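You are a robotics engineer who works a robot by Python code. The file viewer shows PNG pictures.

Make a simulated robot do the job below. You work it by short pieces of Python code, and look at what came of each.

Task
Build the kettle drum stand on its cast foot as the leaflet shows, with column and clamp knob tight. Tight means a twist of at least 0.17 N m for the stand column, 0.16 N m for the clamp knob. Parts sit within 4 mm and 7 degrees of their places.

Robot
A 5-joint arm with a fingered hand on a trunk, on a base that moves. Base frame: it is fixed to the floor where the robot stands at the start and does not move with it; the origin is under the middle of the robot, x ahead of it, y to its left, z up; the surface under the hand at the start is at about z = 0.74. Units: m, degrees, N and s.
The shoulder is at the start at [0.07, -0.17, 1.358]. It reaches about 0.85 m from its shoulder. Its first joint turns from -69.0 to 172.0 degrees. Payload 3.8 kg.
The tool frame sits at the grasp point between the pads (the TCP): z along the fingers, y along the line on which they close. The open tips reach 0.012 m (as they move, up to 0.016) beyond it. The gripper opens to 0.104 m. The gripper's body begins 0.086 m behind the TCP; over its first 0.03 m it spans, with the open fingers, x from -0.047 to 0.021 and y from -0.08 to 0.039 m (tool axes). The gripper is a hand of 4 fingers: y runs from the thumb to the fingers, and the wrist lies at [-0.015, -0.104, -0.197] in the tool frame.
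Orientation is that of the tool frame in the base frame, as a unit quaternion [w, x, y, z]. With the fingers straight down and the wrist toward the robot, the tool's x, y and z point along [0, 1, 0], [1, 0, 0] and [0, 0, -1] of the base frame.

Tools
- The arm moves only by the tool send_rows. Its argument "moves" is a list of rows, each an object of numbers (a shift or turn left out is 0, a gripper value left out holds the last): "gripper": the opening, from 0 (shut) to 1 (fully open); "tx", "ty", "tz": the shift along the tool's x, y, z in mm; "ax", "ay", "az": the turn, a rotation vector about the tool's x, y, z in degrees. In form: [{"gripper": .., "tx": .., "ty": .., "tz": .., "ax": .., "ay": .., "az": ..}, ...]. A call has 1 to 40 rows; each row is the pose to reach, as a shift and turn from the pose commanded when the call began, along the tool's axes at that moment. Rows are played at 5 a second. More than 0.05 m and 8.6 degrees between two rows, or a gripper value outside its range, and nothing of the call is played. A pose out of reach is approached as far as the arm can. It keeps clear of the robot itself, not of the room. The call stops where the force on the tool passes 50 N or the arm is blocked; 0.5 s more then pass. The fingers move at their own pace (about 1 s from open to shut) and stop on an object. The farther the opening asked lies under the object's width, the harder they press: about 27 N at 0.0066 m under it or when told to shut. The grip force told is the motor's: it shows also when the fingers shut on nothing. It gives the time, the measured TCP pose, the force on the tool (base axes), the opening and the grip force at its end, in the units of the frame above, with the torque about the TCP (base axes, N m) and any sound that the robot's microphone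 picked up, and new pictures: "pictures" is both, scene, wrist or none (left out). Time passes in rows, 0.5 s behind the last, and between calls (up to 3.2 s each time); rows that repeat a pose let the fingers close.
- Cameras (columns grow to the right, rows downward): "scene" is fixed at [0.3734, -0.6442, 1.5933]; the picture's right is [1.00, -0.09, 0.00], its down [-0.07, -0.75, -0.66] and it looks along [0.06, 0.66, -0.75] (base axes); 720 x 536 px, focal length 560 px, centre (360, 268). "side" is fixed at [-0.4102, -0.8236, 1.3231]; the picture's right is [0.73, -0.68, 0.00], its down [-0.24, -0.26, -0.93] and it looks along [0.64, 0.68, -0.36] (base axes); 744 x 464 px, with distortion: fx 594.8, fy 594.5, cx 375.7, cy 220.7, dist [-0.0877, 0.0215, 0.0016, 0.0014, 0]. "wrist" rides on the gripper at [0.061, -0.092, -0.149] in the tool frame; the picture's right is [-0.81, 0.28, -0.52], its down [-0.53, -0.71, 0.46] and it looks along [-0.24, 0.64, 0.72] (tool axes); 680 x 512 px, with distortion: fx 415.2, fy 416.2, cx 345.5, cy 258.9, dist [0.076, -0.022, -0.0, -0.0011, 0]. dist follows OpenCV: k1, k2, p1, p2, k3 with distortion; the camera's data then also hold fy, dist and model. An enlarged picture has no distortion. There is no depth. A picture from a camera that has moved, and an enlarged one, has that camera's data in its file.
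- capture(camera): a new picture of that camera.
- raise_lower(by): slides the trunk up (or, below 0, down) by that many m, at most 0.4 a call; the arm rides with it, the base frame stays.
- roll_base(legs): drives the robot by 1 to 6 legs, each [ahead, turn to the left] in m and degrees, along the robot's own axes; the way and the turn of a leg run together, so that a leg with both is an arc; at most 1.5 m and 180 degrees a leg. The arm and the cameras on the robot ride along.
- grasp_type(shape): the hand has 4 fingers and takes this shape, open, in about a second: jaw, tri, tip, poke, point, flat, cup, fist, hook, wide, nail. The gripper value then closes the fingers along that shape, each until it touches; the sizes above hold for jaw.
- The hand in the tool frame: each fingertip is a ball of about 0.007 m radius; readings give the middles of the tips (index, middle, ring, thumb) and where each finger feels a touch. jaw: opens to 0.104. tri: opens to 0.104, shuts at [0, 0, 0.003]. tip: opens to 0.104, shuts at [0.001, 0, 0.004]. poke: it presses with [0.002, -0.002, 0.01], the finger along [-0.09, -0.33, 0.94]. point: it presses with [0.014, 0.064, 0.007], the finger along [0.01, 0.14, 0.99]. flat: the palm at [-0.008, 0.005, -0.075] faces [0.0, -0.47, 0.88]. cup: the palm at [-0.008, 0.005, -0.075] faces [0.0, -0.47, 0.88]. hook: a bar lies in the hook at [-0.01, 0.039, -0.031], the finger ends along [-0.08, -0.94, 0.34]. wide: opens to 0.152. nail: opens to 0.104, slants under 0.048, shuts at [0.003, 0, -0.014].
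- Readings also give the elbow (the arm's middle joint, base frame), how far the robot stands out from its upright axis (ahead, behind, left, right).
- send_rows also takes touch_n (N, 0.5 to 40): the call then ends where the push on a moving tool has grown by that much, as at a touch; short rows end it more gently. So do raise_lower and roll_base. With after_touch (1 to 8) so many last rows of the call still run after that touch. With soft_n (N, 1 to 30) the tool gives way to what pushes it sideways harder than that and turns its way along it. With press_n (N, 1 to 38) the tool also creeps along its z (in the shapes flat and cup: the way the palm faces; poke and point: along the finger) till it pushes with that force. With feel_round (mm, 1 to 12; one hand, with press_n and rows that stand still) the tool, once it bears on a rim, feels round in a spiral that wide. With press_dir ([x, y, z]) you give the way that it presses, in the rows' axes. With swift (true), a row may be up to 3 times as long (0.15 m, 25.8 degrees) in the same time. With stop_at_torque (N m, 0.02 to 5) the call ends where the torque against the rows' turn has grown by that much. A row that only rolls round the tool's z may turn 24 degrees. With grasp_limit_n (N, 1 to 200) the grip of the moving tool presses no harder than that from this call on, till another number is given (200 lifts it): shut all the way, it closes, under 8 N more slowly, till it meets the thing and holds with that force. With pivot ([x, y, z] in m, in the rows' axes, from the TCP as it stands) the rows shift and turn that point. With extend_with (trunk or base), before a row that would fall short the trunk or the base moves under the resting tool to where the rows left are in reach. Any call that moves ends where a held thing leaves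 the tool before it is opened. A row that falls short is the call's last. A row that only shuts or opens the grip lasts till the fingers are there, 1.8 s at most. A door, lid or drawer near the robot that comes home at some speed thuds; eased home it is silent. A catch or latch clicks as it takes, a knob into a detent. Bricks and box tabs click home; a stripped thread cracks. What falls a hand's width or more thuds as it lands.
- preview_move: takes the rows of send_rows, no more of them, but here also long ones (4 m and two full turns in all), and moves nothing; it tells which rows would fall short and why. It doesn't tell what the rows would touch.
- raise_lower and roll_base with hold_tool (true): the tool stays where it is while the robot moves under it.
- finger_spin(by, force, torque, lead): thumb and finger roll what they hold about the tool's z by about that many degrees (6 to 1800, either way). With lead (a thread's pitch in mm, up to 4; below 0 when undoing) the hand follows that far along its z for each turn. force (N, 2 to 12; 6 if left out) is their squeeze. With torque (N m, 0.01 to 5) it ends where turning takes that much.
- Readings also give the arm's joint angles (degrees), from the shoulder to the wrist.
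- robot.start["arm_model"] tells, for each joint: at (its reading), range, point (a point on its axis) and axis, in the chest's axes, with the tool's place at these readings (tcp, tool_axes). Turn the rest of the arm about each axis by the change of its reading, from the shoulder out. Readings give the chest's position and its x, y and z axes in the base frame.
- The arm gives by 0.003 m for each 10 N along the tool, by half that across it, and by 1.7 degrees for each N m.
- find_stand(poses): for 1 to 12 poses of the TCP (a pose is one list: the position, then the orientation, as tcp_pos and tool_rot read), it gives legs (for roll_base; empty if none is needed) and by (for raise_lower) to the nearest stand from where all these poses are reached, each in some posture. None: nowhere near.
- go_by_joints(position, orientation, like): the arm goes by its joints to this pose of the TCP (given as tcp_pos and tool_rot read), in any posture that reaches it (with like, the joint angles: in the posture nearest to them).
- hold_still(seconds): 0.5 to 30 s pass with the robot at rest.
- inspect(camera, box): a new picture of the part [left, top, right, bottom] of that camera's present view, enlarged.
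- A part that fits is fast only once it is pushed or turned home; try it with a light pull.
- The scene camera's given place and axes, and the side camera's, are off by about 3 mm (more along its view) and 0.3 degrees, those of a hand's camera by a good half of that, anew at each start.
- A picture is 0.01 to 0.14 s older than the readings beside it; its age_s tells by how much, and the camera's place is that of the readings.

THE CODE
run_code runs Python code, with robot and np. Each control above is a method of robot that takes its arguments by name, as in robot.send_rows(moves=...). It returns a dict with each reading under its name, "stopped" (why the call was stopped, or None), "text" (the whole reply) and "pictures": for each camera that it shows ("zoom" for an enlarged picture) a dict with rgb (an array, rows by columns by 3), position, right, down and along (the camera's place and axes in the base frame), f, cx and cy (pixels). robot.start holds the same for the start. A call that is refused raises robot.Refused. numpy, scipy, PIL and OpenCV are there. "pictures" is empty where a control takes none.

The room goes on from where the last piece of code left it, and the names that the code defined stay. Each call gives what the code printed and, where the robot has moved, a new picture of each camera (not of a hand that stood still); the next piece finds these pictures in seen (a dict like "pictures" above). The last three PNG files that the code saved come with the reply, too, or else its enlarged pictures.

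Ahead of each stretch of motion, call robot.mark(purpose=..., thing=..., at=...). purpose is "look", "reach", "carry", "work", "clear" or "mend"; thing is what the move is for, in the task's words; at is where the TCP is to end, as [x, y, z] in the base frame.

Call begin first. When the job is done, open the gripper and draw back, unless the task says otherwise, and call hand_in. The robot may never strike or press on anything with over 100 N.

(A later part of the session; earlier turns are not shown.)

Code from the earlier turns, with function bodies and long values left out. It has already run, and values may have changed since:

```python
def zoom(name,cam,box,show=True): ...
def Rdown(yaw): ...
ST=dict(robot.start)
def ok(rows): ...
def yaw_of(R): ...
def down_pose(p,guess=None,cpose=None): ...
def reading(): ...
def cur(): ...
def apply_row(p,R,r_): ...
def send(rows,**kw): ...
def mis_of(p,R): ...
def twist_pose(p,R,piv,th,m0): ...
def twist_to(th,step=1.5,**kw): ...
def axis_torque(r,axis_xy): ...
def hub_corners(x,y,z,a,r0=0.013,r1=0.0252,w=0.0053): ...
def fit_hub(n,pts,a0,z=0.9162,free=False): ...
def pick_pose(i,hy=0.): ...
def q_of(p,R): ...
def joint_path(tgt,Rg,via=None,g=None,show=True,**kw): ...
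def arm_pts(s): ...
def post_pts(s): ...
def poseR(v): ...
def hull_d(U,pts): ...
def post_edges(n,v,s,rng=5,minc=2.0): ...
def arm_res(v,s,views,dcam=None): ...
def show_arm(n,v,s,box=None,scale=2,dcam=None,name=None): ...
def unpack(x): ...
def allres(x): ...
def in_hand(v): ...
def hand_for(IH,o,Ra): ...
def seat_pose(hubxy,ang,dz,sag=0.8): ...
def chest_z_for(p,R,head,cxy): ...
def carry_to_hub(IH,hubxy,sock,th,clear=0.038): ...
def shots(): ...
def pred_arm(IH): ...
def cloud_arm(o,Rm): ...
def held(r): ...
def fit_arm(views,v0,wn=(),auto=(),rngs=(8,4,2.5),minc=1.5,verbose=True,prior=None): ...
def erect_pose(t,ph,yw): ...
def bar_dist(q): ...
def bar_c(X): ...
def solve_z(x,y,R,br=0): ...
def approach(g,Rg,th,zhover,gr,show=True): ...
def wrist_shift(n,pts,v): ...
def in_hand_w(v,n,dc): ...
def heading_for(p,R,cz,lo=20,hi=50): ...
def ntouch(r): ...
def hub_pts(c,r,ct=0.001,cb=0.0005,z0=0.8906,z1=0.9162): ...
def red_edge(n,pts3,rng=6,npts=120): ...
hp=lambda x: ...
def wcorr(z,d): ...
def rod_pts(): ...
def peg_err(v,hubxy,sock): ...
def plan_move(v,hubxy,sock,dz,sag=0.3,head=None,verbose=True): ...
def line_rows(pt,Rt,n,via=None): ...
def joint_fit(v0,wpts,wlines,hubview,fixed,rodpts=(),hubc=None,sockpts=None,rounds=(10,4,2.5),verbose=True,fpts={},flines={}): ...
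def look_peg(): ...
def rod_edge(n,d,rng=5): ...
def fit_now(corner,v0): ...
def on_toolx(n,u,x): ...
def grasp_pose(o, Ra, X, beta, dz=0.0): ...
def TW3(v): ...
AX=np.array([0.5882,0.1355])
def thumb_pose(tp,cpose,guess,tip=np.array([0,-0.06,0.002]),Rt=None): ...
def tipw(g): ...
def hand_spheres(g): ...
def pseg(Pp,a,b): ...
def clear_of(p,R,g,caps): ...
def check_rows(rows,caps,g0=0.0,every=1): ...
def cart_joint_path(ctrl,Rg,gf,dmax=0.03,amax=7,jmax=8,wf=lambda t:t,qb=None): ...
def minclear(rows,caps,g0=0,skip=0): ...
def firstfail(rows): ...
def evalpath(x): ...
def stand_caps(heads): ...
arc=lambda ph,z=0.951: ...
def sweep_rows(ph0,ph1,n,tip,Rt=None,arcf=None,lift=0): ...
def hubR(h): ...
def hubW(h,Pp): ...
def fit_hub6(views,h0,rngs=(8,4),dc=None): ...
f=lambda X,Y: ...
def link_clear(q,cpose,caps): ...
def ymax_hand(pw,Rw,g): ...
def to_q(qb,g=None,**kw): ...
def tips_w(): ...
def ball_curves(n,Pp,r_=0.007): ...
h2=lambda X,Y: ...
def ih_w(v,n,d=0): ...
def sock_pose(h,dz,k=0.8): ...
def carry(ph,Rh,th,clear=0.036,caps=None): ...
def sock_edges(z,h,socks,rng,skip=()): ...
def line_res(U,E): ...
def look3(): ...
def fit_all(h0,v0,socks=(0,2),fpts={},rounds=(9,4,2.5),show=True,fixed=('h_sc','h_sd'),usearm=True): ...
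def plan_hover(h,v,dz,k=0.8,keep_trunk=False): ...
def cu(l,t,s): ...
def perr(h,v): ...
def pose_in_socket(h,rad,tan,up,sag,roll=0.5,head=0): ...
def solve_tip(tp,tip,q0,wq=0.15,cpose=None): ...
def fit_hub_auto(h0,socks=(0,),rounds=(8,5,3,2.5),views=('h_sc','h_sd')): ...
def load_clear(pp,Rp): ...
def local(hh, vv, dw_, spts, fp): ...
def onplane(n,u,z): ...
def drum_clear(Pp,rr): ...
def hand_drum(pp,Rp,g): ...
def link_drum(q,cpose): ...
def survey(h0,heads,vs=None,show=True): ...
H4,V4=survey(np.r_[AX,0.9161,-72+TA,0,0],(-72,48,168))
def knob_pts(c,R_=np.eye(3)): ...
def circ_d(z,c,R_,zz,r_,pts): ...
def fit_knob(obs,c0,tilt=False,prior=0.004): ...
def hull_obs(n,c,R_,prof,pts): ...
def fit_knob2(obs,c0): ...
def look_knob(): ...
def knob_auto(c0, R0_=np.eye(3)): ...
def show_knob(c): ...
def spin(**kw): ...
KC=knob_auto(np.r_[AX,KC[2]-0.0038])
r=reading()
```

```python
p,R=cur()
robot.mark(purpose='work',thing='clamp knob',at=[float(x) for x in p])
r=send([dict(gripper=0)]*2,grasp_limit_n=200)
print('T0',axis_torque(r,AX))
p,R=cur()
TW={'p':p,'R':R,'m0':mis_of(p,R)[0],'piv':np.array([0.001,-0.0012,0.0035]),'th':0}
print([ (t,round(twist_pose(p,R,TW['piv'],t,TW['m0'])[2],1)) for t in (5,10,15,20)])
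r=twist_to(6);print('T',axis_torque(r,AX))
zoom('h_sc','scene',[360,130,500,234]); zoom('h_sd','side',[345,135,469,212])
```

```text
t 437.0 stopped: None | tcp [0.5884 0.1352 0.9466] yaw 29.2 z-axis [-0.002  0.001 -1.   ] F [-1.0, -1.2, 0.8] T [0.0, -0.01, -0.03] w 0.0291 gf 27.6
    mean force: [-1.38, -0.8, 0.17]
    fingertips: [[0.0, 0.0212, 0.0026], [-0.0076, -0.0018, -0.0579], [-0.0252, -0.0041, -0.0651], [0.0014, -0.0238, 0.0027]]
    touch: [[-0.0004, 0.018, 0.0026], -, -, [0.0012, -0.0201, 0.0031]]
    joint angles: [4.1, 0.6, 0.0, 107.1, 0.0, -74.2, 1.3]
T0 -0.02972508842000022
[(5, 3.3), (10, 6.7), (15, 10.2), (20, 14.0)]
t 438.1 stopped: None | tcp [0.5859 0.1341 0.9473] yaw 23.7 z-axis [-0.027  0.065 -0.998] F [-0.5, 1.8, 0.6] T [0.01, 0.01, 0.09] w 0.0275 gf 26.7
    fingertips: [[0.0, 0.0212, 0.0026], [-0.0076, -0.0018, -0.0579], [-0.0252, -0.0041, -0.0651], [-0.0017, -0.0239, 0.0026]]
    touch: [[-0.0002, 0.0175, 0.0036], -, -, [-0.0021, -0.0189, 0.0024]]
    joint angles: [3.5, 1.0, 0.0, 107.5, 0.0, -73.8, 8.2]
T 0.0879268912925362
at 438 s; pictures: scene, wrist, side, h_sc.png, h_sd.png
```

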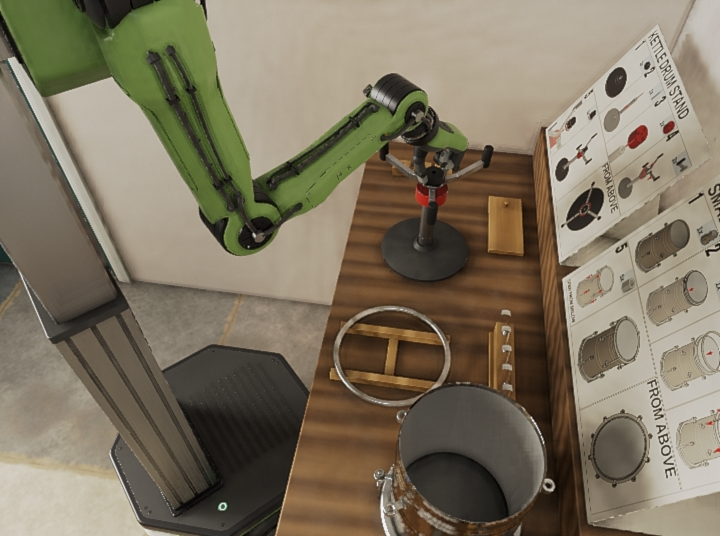

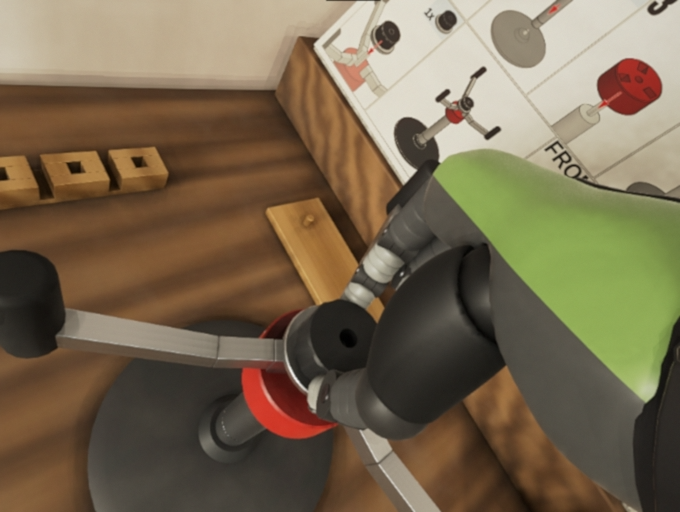

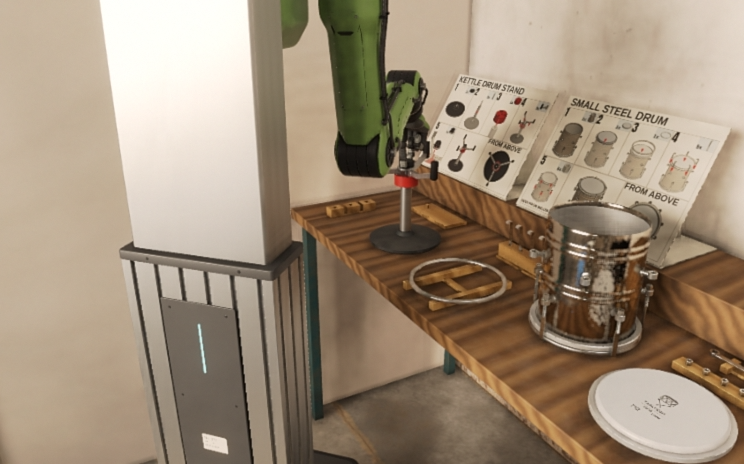

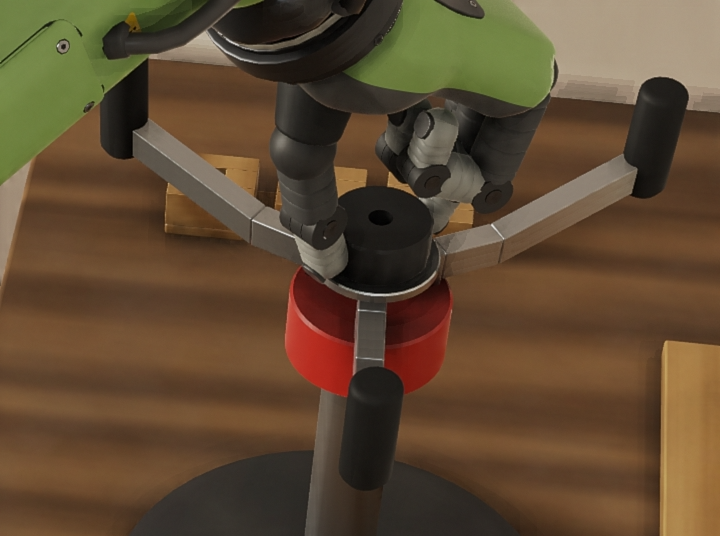

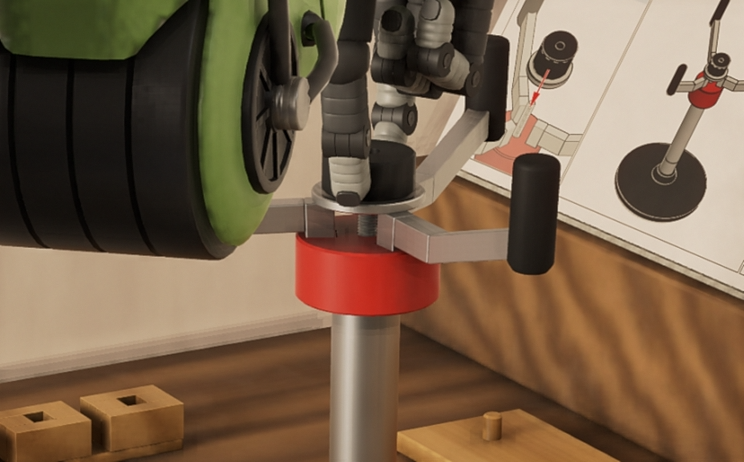

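```python
r=twist_to(11);print('T',axis_torque(r,AX))
zoom('h_sc','scene',[360,130,500,234]); zoom('h_sd','side',[345,135,469,212])
```

```text
t 439.0 stopped: None | tcp [0.5866 0.1363 0.9462] yaw 18.9 z-axis [-0.039  0.121 -0.992] F [-1.5, -0.4, 1.6] T [-0.02, 0.07, 0.19] w 0.0276 gf 26.8
    fingertips: [[0.0, 0.0212, 0.0026], [-0.0076, -0.0018, -0.0579], [-0.0252, -0.0041, -0.0651], [-0.0036, -0.0236, 0.0026]]
    touch: [[-0.0007, 0.0179, 0.003], -, -, [-0.0032, -0.0189, 0.0037]]
    joint angles: [2.9, 1.3, 0.0, 107.6, 0.0, -72.8, 14.2]
T 0.18960169710877584
at 439 s; pictures: scene, wrist, side, h_sc.png, h_sd.png
```

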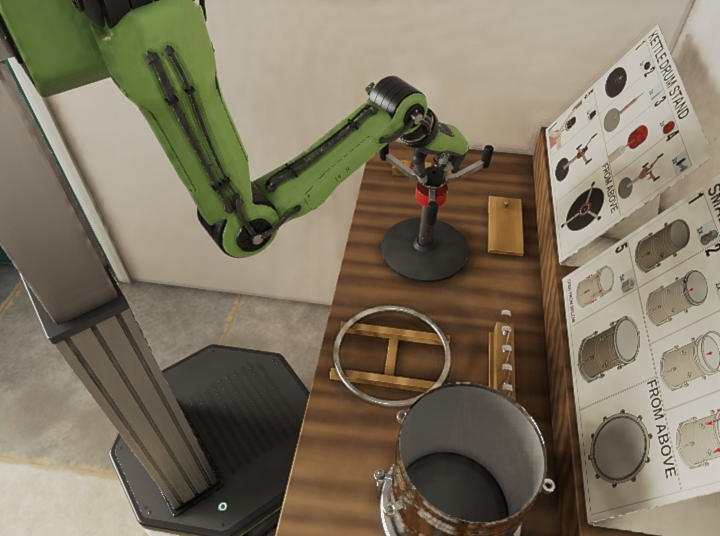

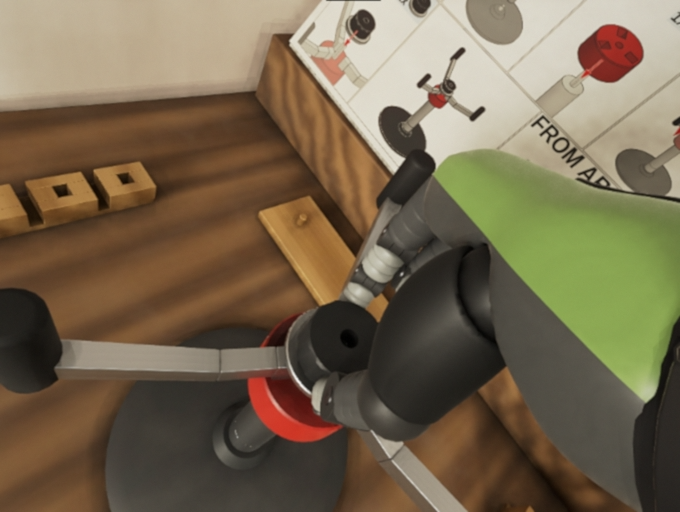

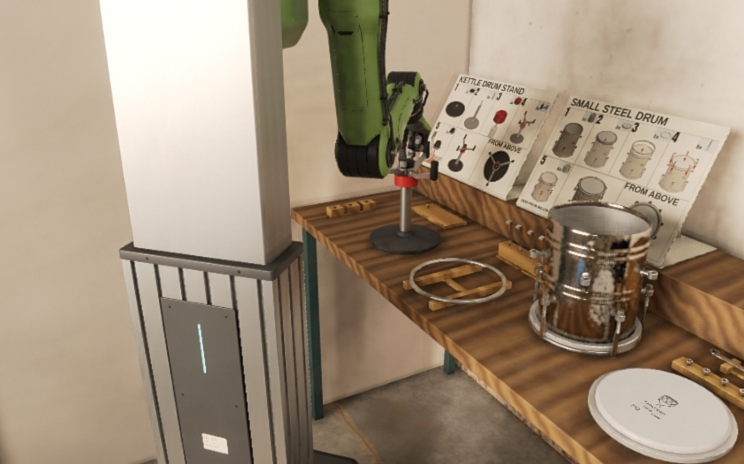

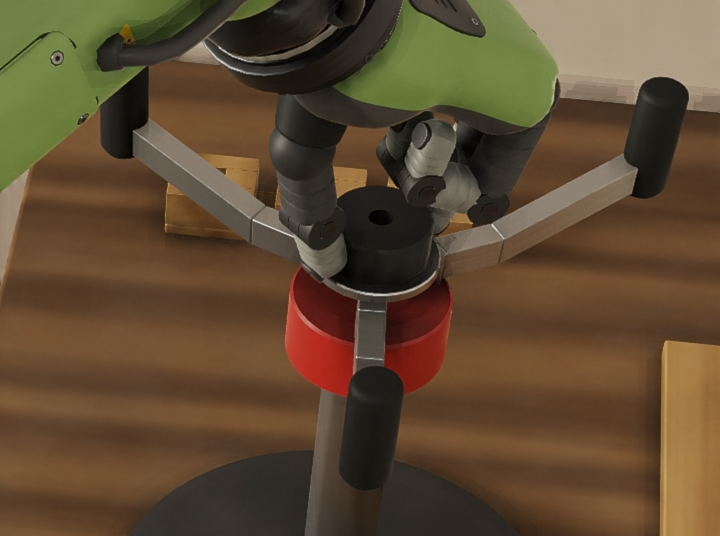

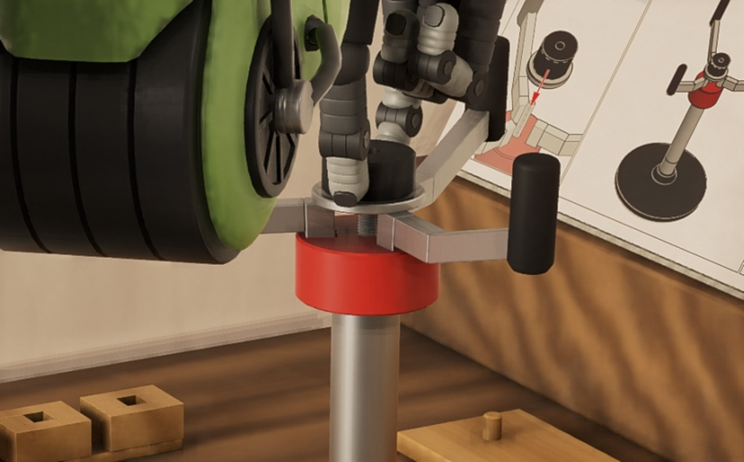

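```python
r=twist_to(14);print('T',axis_torque(r,AX))
zoom('h_sc','scene',[360,130,500,234]); zoom('h_sd','side',[345,135,469,212])
```

```text
t 439.7 stopped: None | tcp [0.5865 0.1362 0.9463] yaw 16.1 z-axis [-0.048  0.156 -0.987] F [-0.6, 1.1, 0.9] T [-0.02, 0.02, 0.29] w 0.0276 gf 27.1
    fingertips: [[0.0, 0.0212, 0.0026], [-0.0076, -0.0018, -0.0579], [-0.0252, -0.0041, -0.0651], [-0.0048, -0.0236, 0.0017]]
    touch: [[0.0006, 0.018, 0.0026], -, -, [-0.0052, -0.0177, 0.0021]]
    joint angles: [2.6, 1.6, 0.0, 107.9, 0.0, -72.6, 17.8]
T 0.28835980818050755
at 440 s; pictures: scene, wrist, side, h_sc.png, h_sd.png
```

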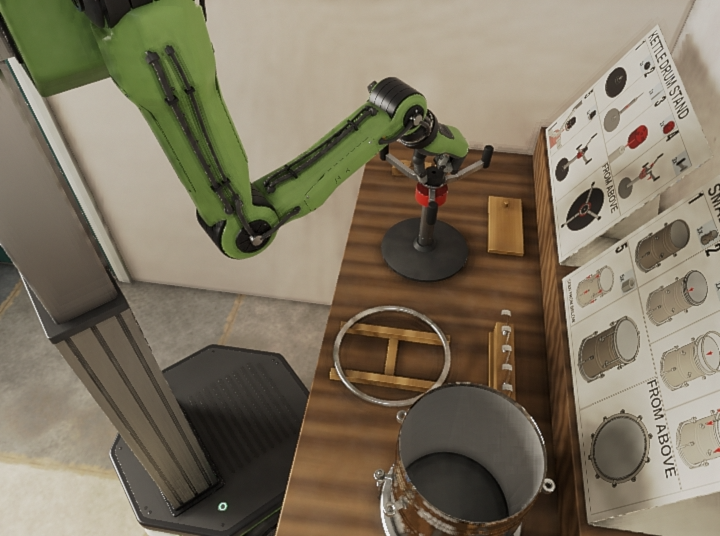

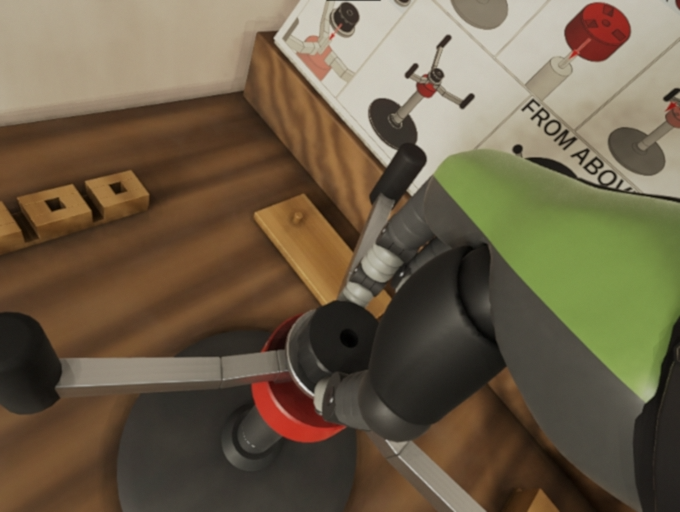

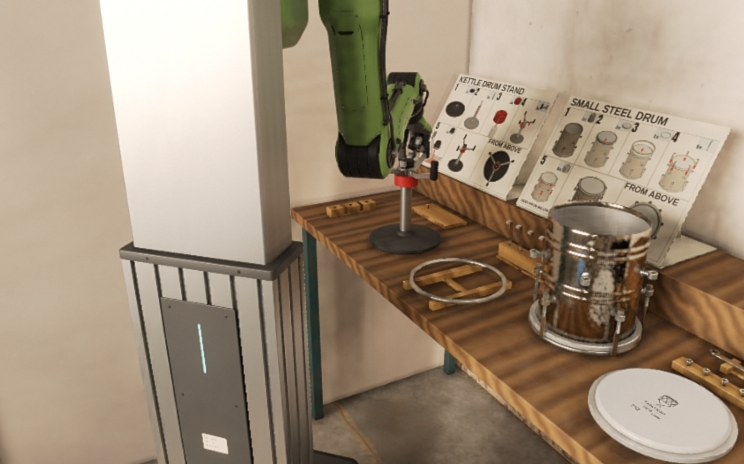

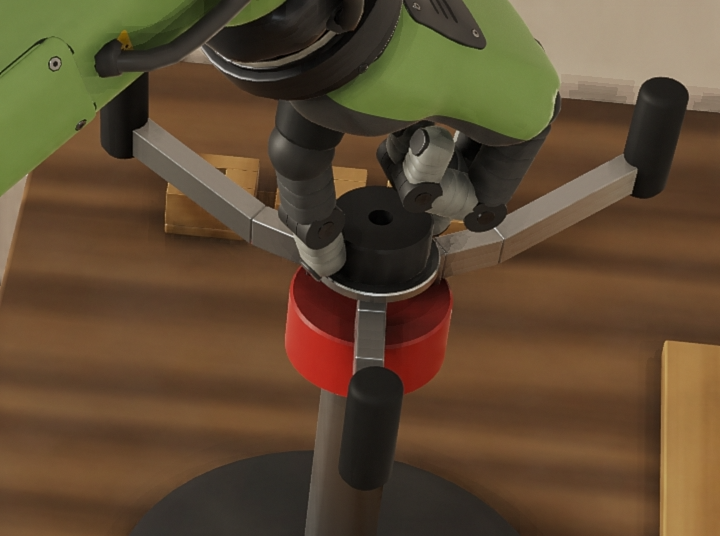

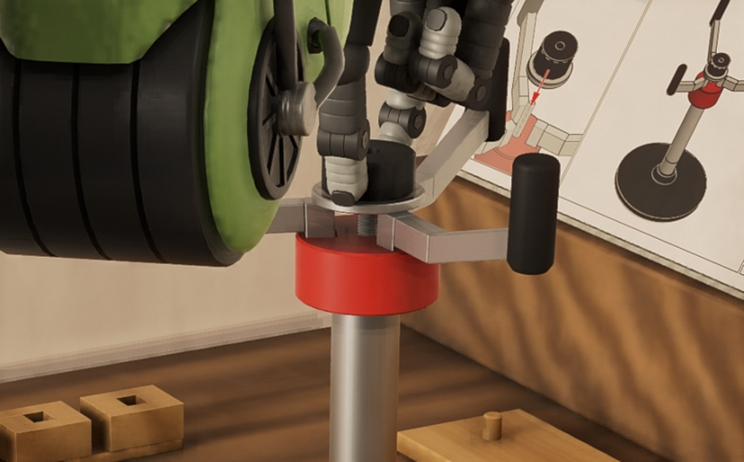

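```python
print(cur(), reading())
```

```text
(array([0.5869, 0.1352, 0.9464]), array([[-0.266 ,  0.9629, -0.0447],
       [ 0.9496,  0.2697,  0.1596],
       [ 0.1657, -0.    , -0.9862]])) (array([0.5865, 0.1362, 0.9463]), array([[-0.273 ,  0.9608, -0.0476],
       [ 0.9481,  0.2771,  0.1556],
       [ 0.1627, -0.0027, -0.9867]]))
at 440 s; pictures: none, as the robot has not moved
```

```python
p,R=cur()
u=np.array([np.cos(np.radians(29.2)),np.sin(np.radians(29.2)),0])
pe=np.r_[p[:2],1.09]-0.10*u
a,q,good=down_pose(pe,guess=29)
print(a,q,good,pe)
rows_up=cart_joint_path([p+[0,0,0.09],p+[0,0,0.145],pe],Rdown(a),lambda t:0.52+0.4*max(0,(t-0.35)/0.65),dmax=0.03,wf=lambda t:t*t*(3-2*t))
rows_rel=[dict(gripper=0.52)]*2+rows_up
caps=stand_caps((-90,30,150))
for rw in rows_rel:
    pp,Rp=apply_row(p,R,rw)
    print(pp.round(4),round(yaw_of(Rp),1),Rp[:,2].round(2),round(rw['gripper'],2),clear_of(pp,Rp,rw['gripper'],caps))
print(ok(rows_rel))
```

```text
29.649622777211064 [   2.6299    0.4627  143.538  -109.1702    0.7864] True [0.4996 0.0864 1.09  ]
[0.5869 0.1352 0.9464] 15.6 [-0.04  0.16 -0.99] 0.52 (np.float64(6.2), 6, 16)
[0.5869 0.1352 0.9464] 15.6 [-0.04  0.16 -0.99] 0.52 (np.float64(6.2), 6, 16)
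[0.5869 0.1352 0.9604] 15.8 [-0.02  0.17 -0.98] 0.52 (np.float64(20.3), 6, 16)
[0.5867 0.1351 0.9796] 16.4 [ 0.01  0.18 -0.98] 0.52 (np.float64(39.6), 2, 16)
[0.5858 0.1346 1.0028] 17.6 [ 0.04  0.18 -0.98] 0.52 (np.float64(58.1), 2, 0)
[0.5829 0.133  1.0283] 19.7 [ 0.04  0.15 -0.99] 0.55 (np.float64(82.2), 2, 16)
[0.5766 0.1294 1.0511] 22.4 [ 0.03  0.11 -0.99] 0.61 (np.float64(102.8), 2, 16)
[0.5657 0.1233 1.0688] 25.1 [ 0.01  0.06 -1.  ] 0.67 (np.float64(117.6), 2, 16)
[0.5479 0.1134 1.0819] 27.6 [-0.    0.02 -1.  ] 0.74 (np.float64(128.4), 2, 16)
[0.5285 0.1025 1.0879] 29.0 [-0.01  0.   -1.  ] 0.8 (np.float64(135.1), 2, 12)
[0.5118 0.0932 1.0898] 29.5 [-0. -0. -1.] 0.86 (np.float64(135.3), 5, 16)
[0.4996 0.0864 1.09  ] 29.6 [-0. -0. -1.] 0.92 (np.float64(132.9), 5, 16)
True
at 440 s; pictures: scene, wrist, side
```

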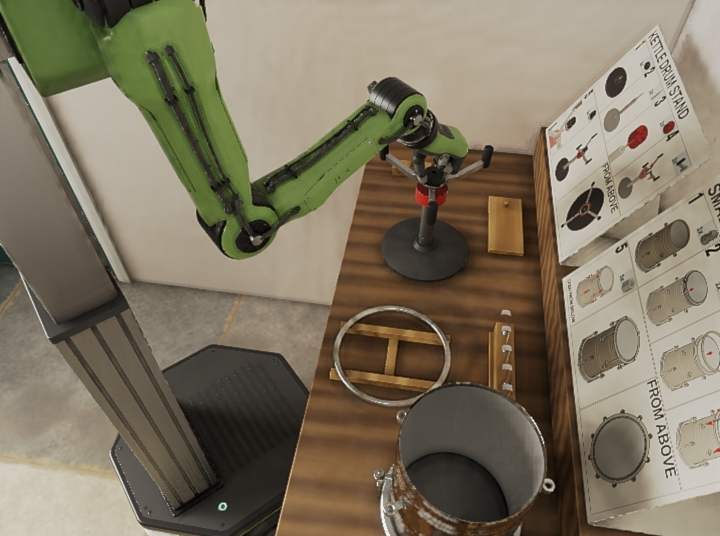

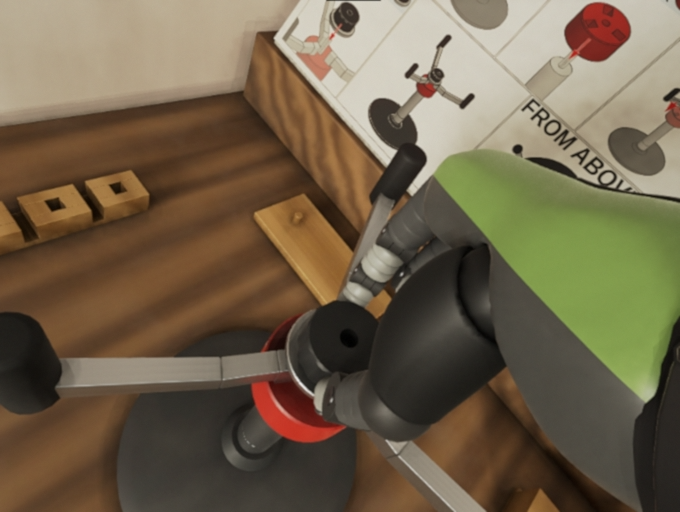

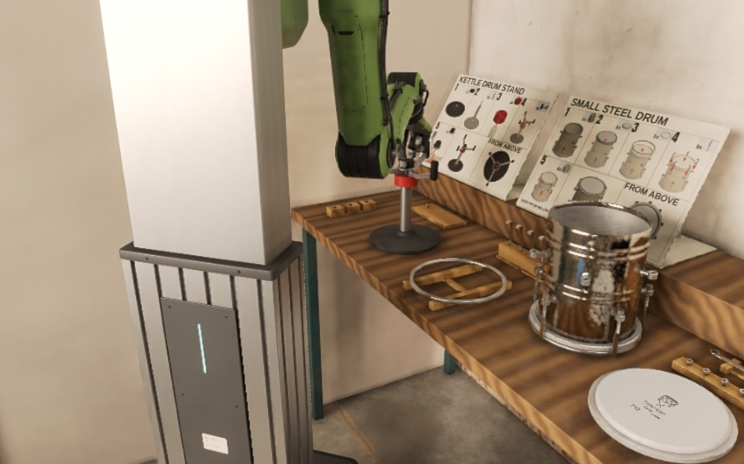

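```python
p,R=cur()
pe=np.r_[p[:2],1.075]-0.09*u
a,q,good=down_pose(pe,guess=29)
rows_rel=[dict(gripper=0.55)]*2+cart_joint_path([p+[0,0,0.085],p+[0,0,0.13],pe],Rdown(a),lambda t:0.55+0.45*max(0,(t-0.35)/0.65),dmax=0.03,wf=lambda t:t*t*(3-2*t))
for rw in rows_rel: rw['gripper']=min(1.0,rw['gripper'])
robot.mark(purpose='clear',thing='clamp knob',at=[float(x) for x in pe])
r=send(rows_rel)
zoom('h_sc','scene',[360,130,500,234]); zoom('h_sd','side',[345,135,469,212])
```

```text
t 443.4 stopped: None | tcp [0.5095 0.0905 1.0747] yaw 29.3 z-axis [-0.002  0.001 -1.   ] F [-0.8, -0.6, 0.1] T [0.01, 0.01, 0.02] w 0.1038 gf 0.1
    fingertips: [[-0.0004, 0.0581, 0.002], [-0.0096, -0.0037, -0.0466], [-0.0253, -0.0071, -0.0557], [0.0002, -0.0601, 0.0005]]
    joint angles: [1.6, 0.7, 0.0, 140.3, 0.0, -104.9, 1.3]
at 443 s; pictures: scene, wrist, side, h_sc.png, h_sd.png
```

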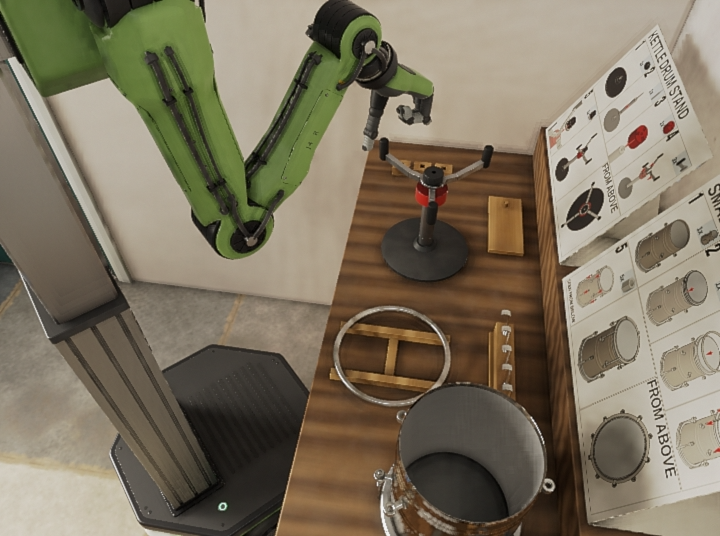

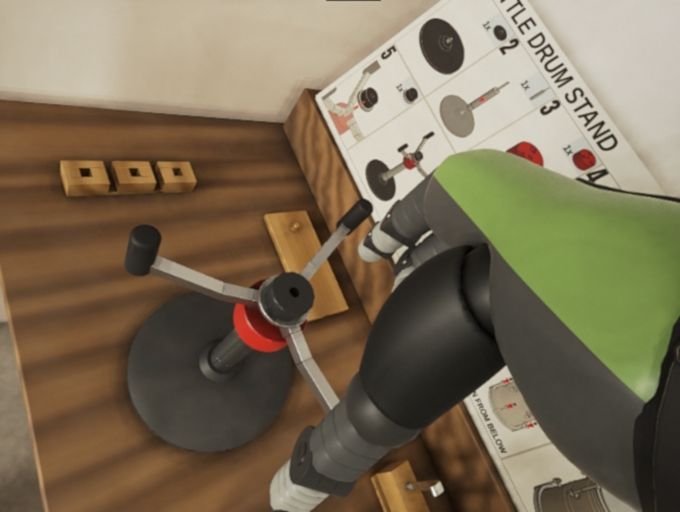

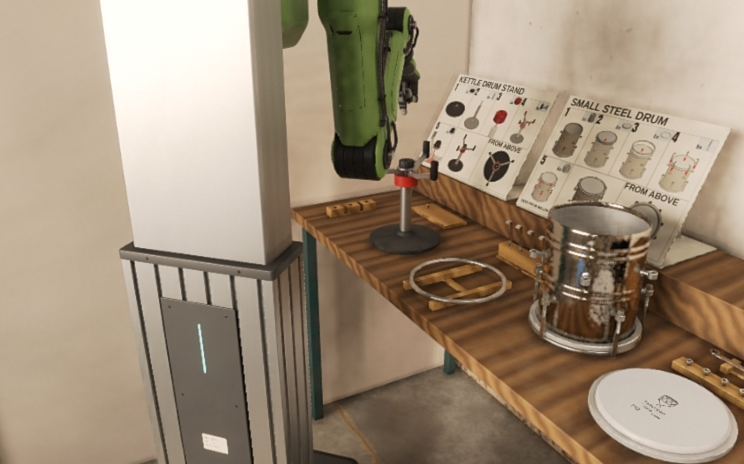

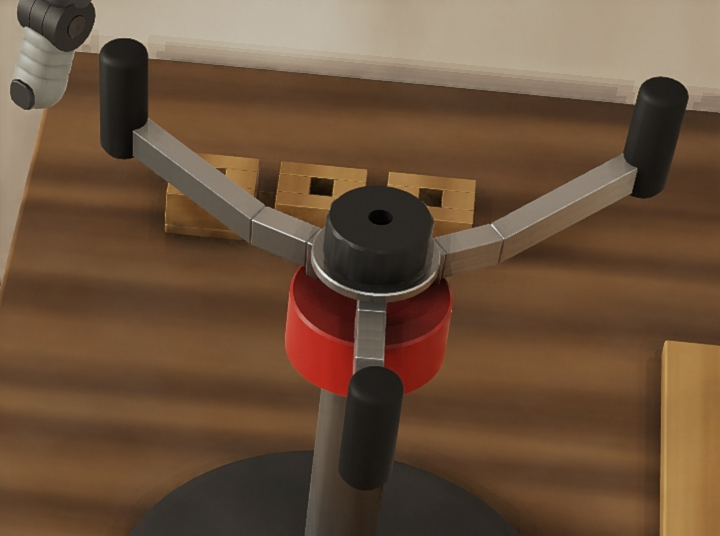

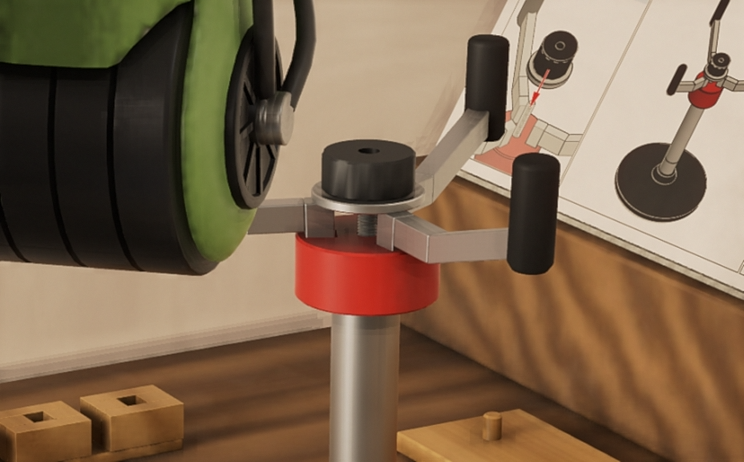

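```python
try:
    h,vs=survey(H4,(-90,30,150),show=False); print('hub',h)
except Exception as e:
    print('survey failed',e)
try:
    look_knob(); print(knob_auto(KC))
except Exception as e:
    print('knob failed',e)
zoom('lf1','side',[425,65,565,205]); zoom('lf2','scene',[545,100,665,260]); zoom('w1','wrist',[110,180,390,460])
```

```text
hub [0.5883 0.1352 0.9155] -70.98 [-0.51  0.95] rms 0.22 {'sh_sc': 0, 'rh_sc': 69, 'sh_sd': 0, 'rh_sd': 55}
arm 0 peg top z 0.9296 above hub 0.0139 heading -88.4 sag 3.0 roll -0.0 rms 0.44
arm 1 peg top z 0.9293 above hub 0.0141 heading 31.9 sag 3.0 roll 0.1 rms 0.3
arm 2 peg top z 0.9282 above hub 0.0125 heading 151.5 sag 2.2 roll -0.6 rms 0.54
hub [  0.5883   0.1352   0.9155 -85.2783  -0.5074   0.9494]
knob top [0.5882 0.1357 0.95  ] bottom - rod top mm [ -0.01   0.19 -11.28] rms 1.06 24 47
[0.5882 0.1357 0.95  ]
at 443 s; pictures: lf1.png, lf2.png, w1.png
```

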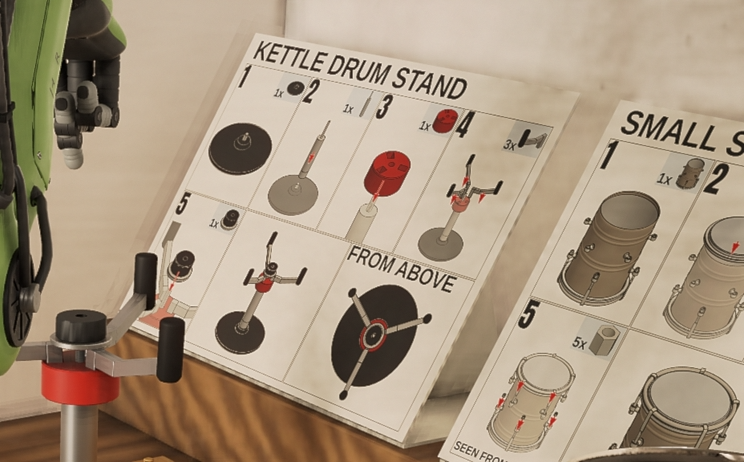

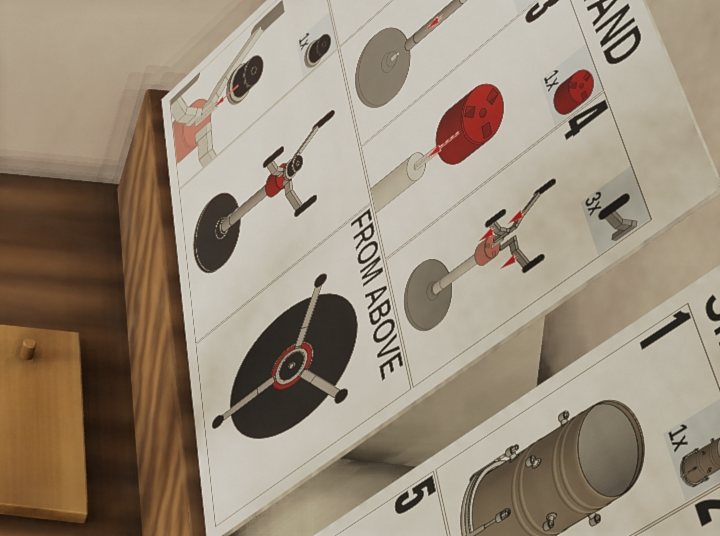

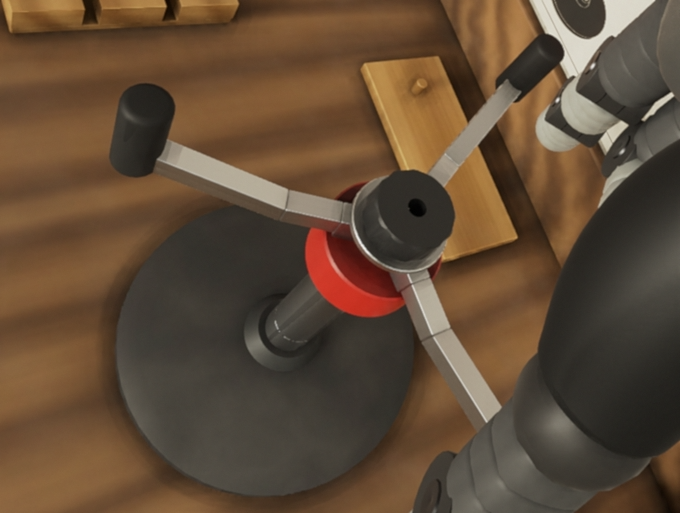

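Request:
hand_in()

```text
Handed in.
```

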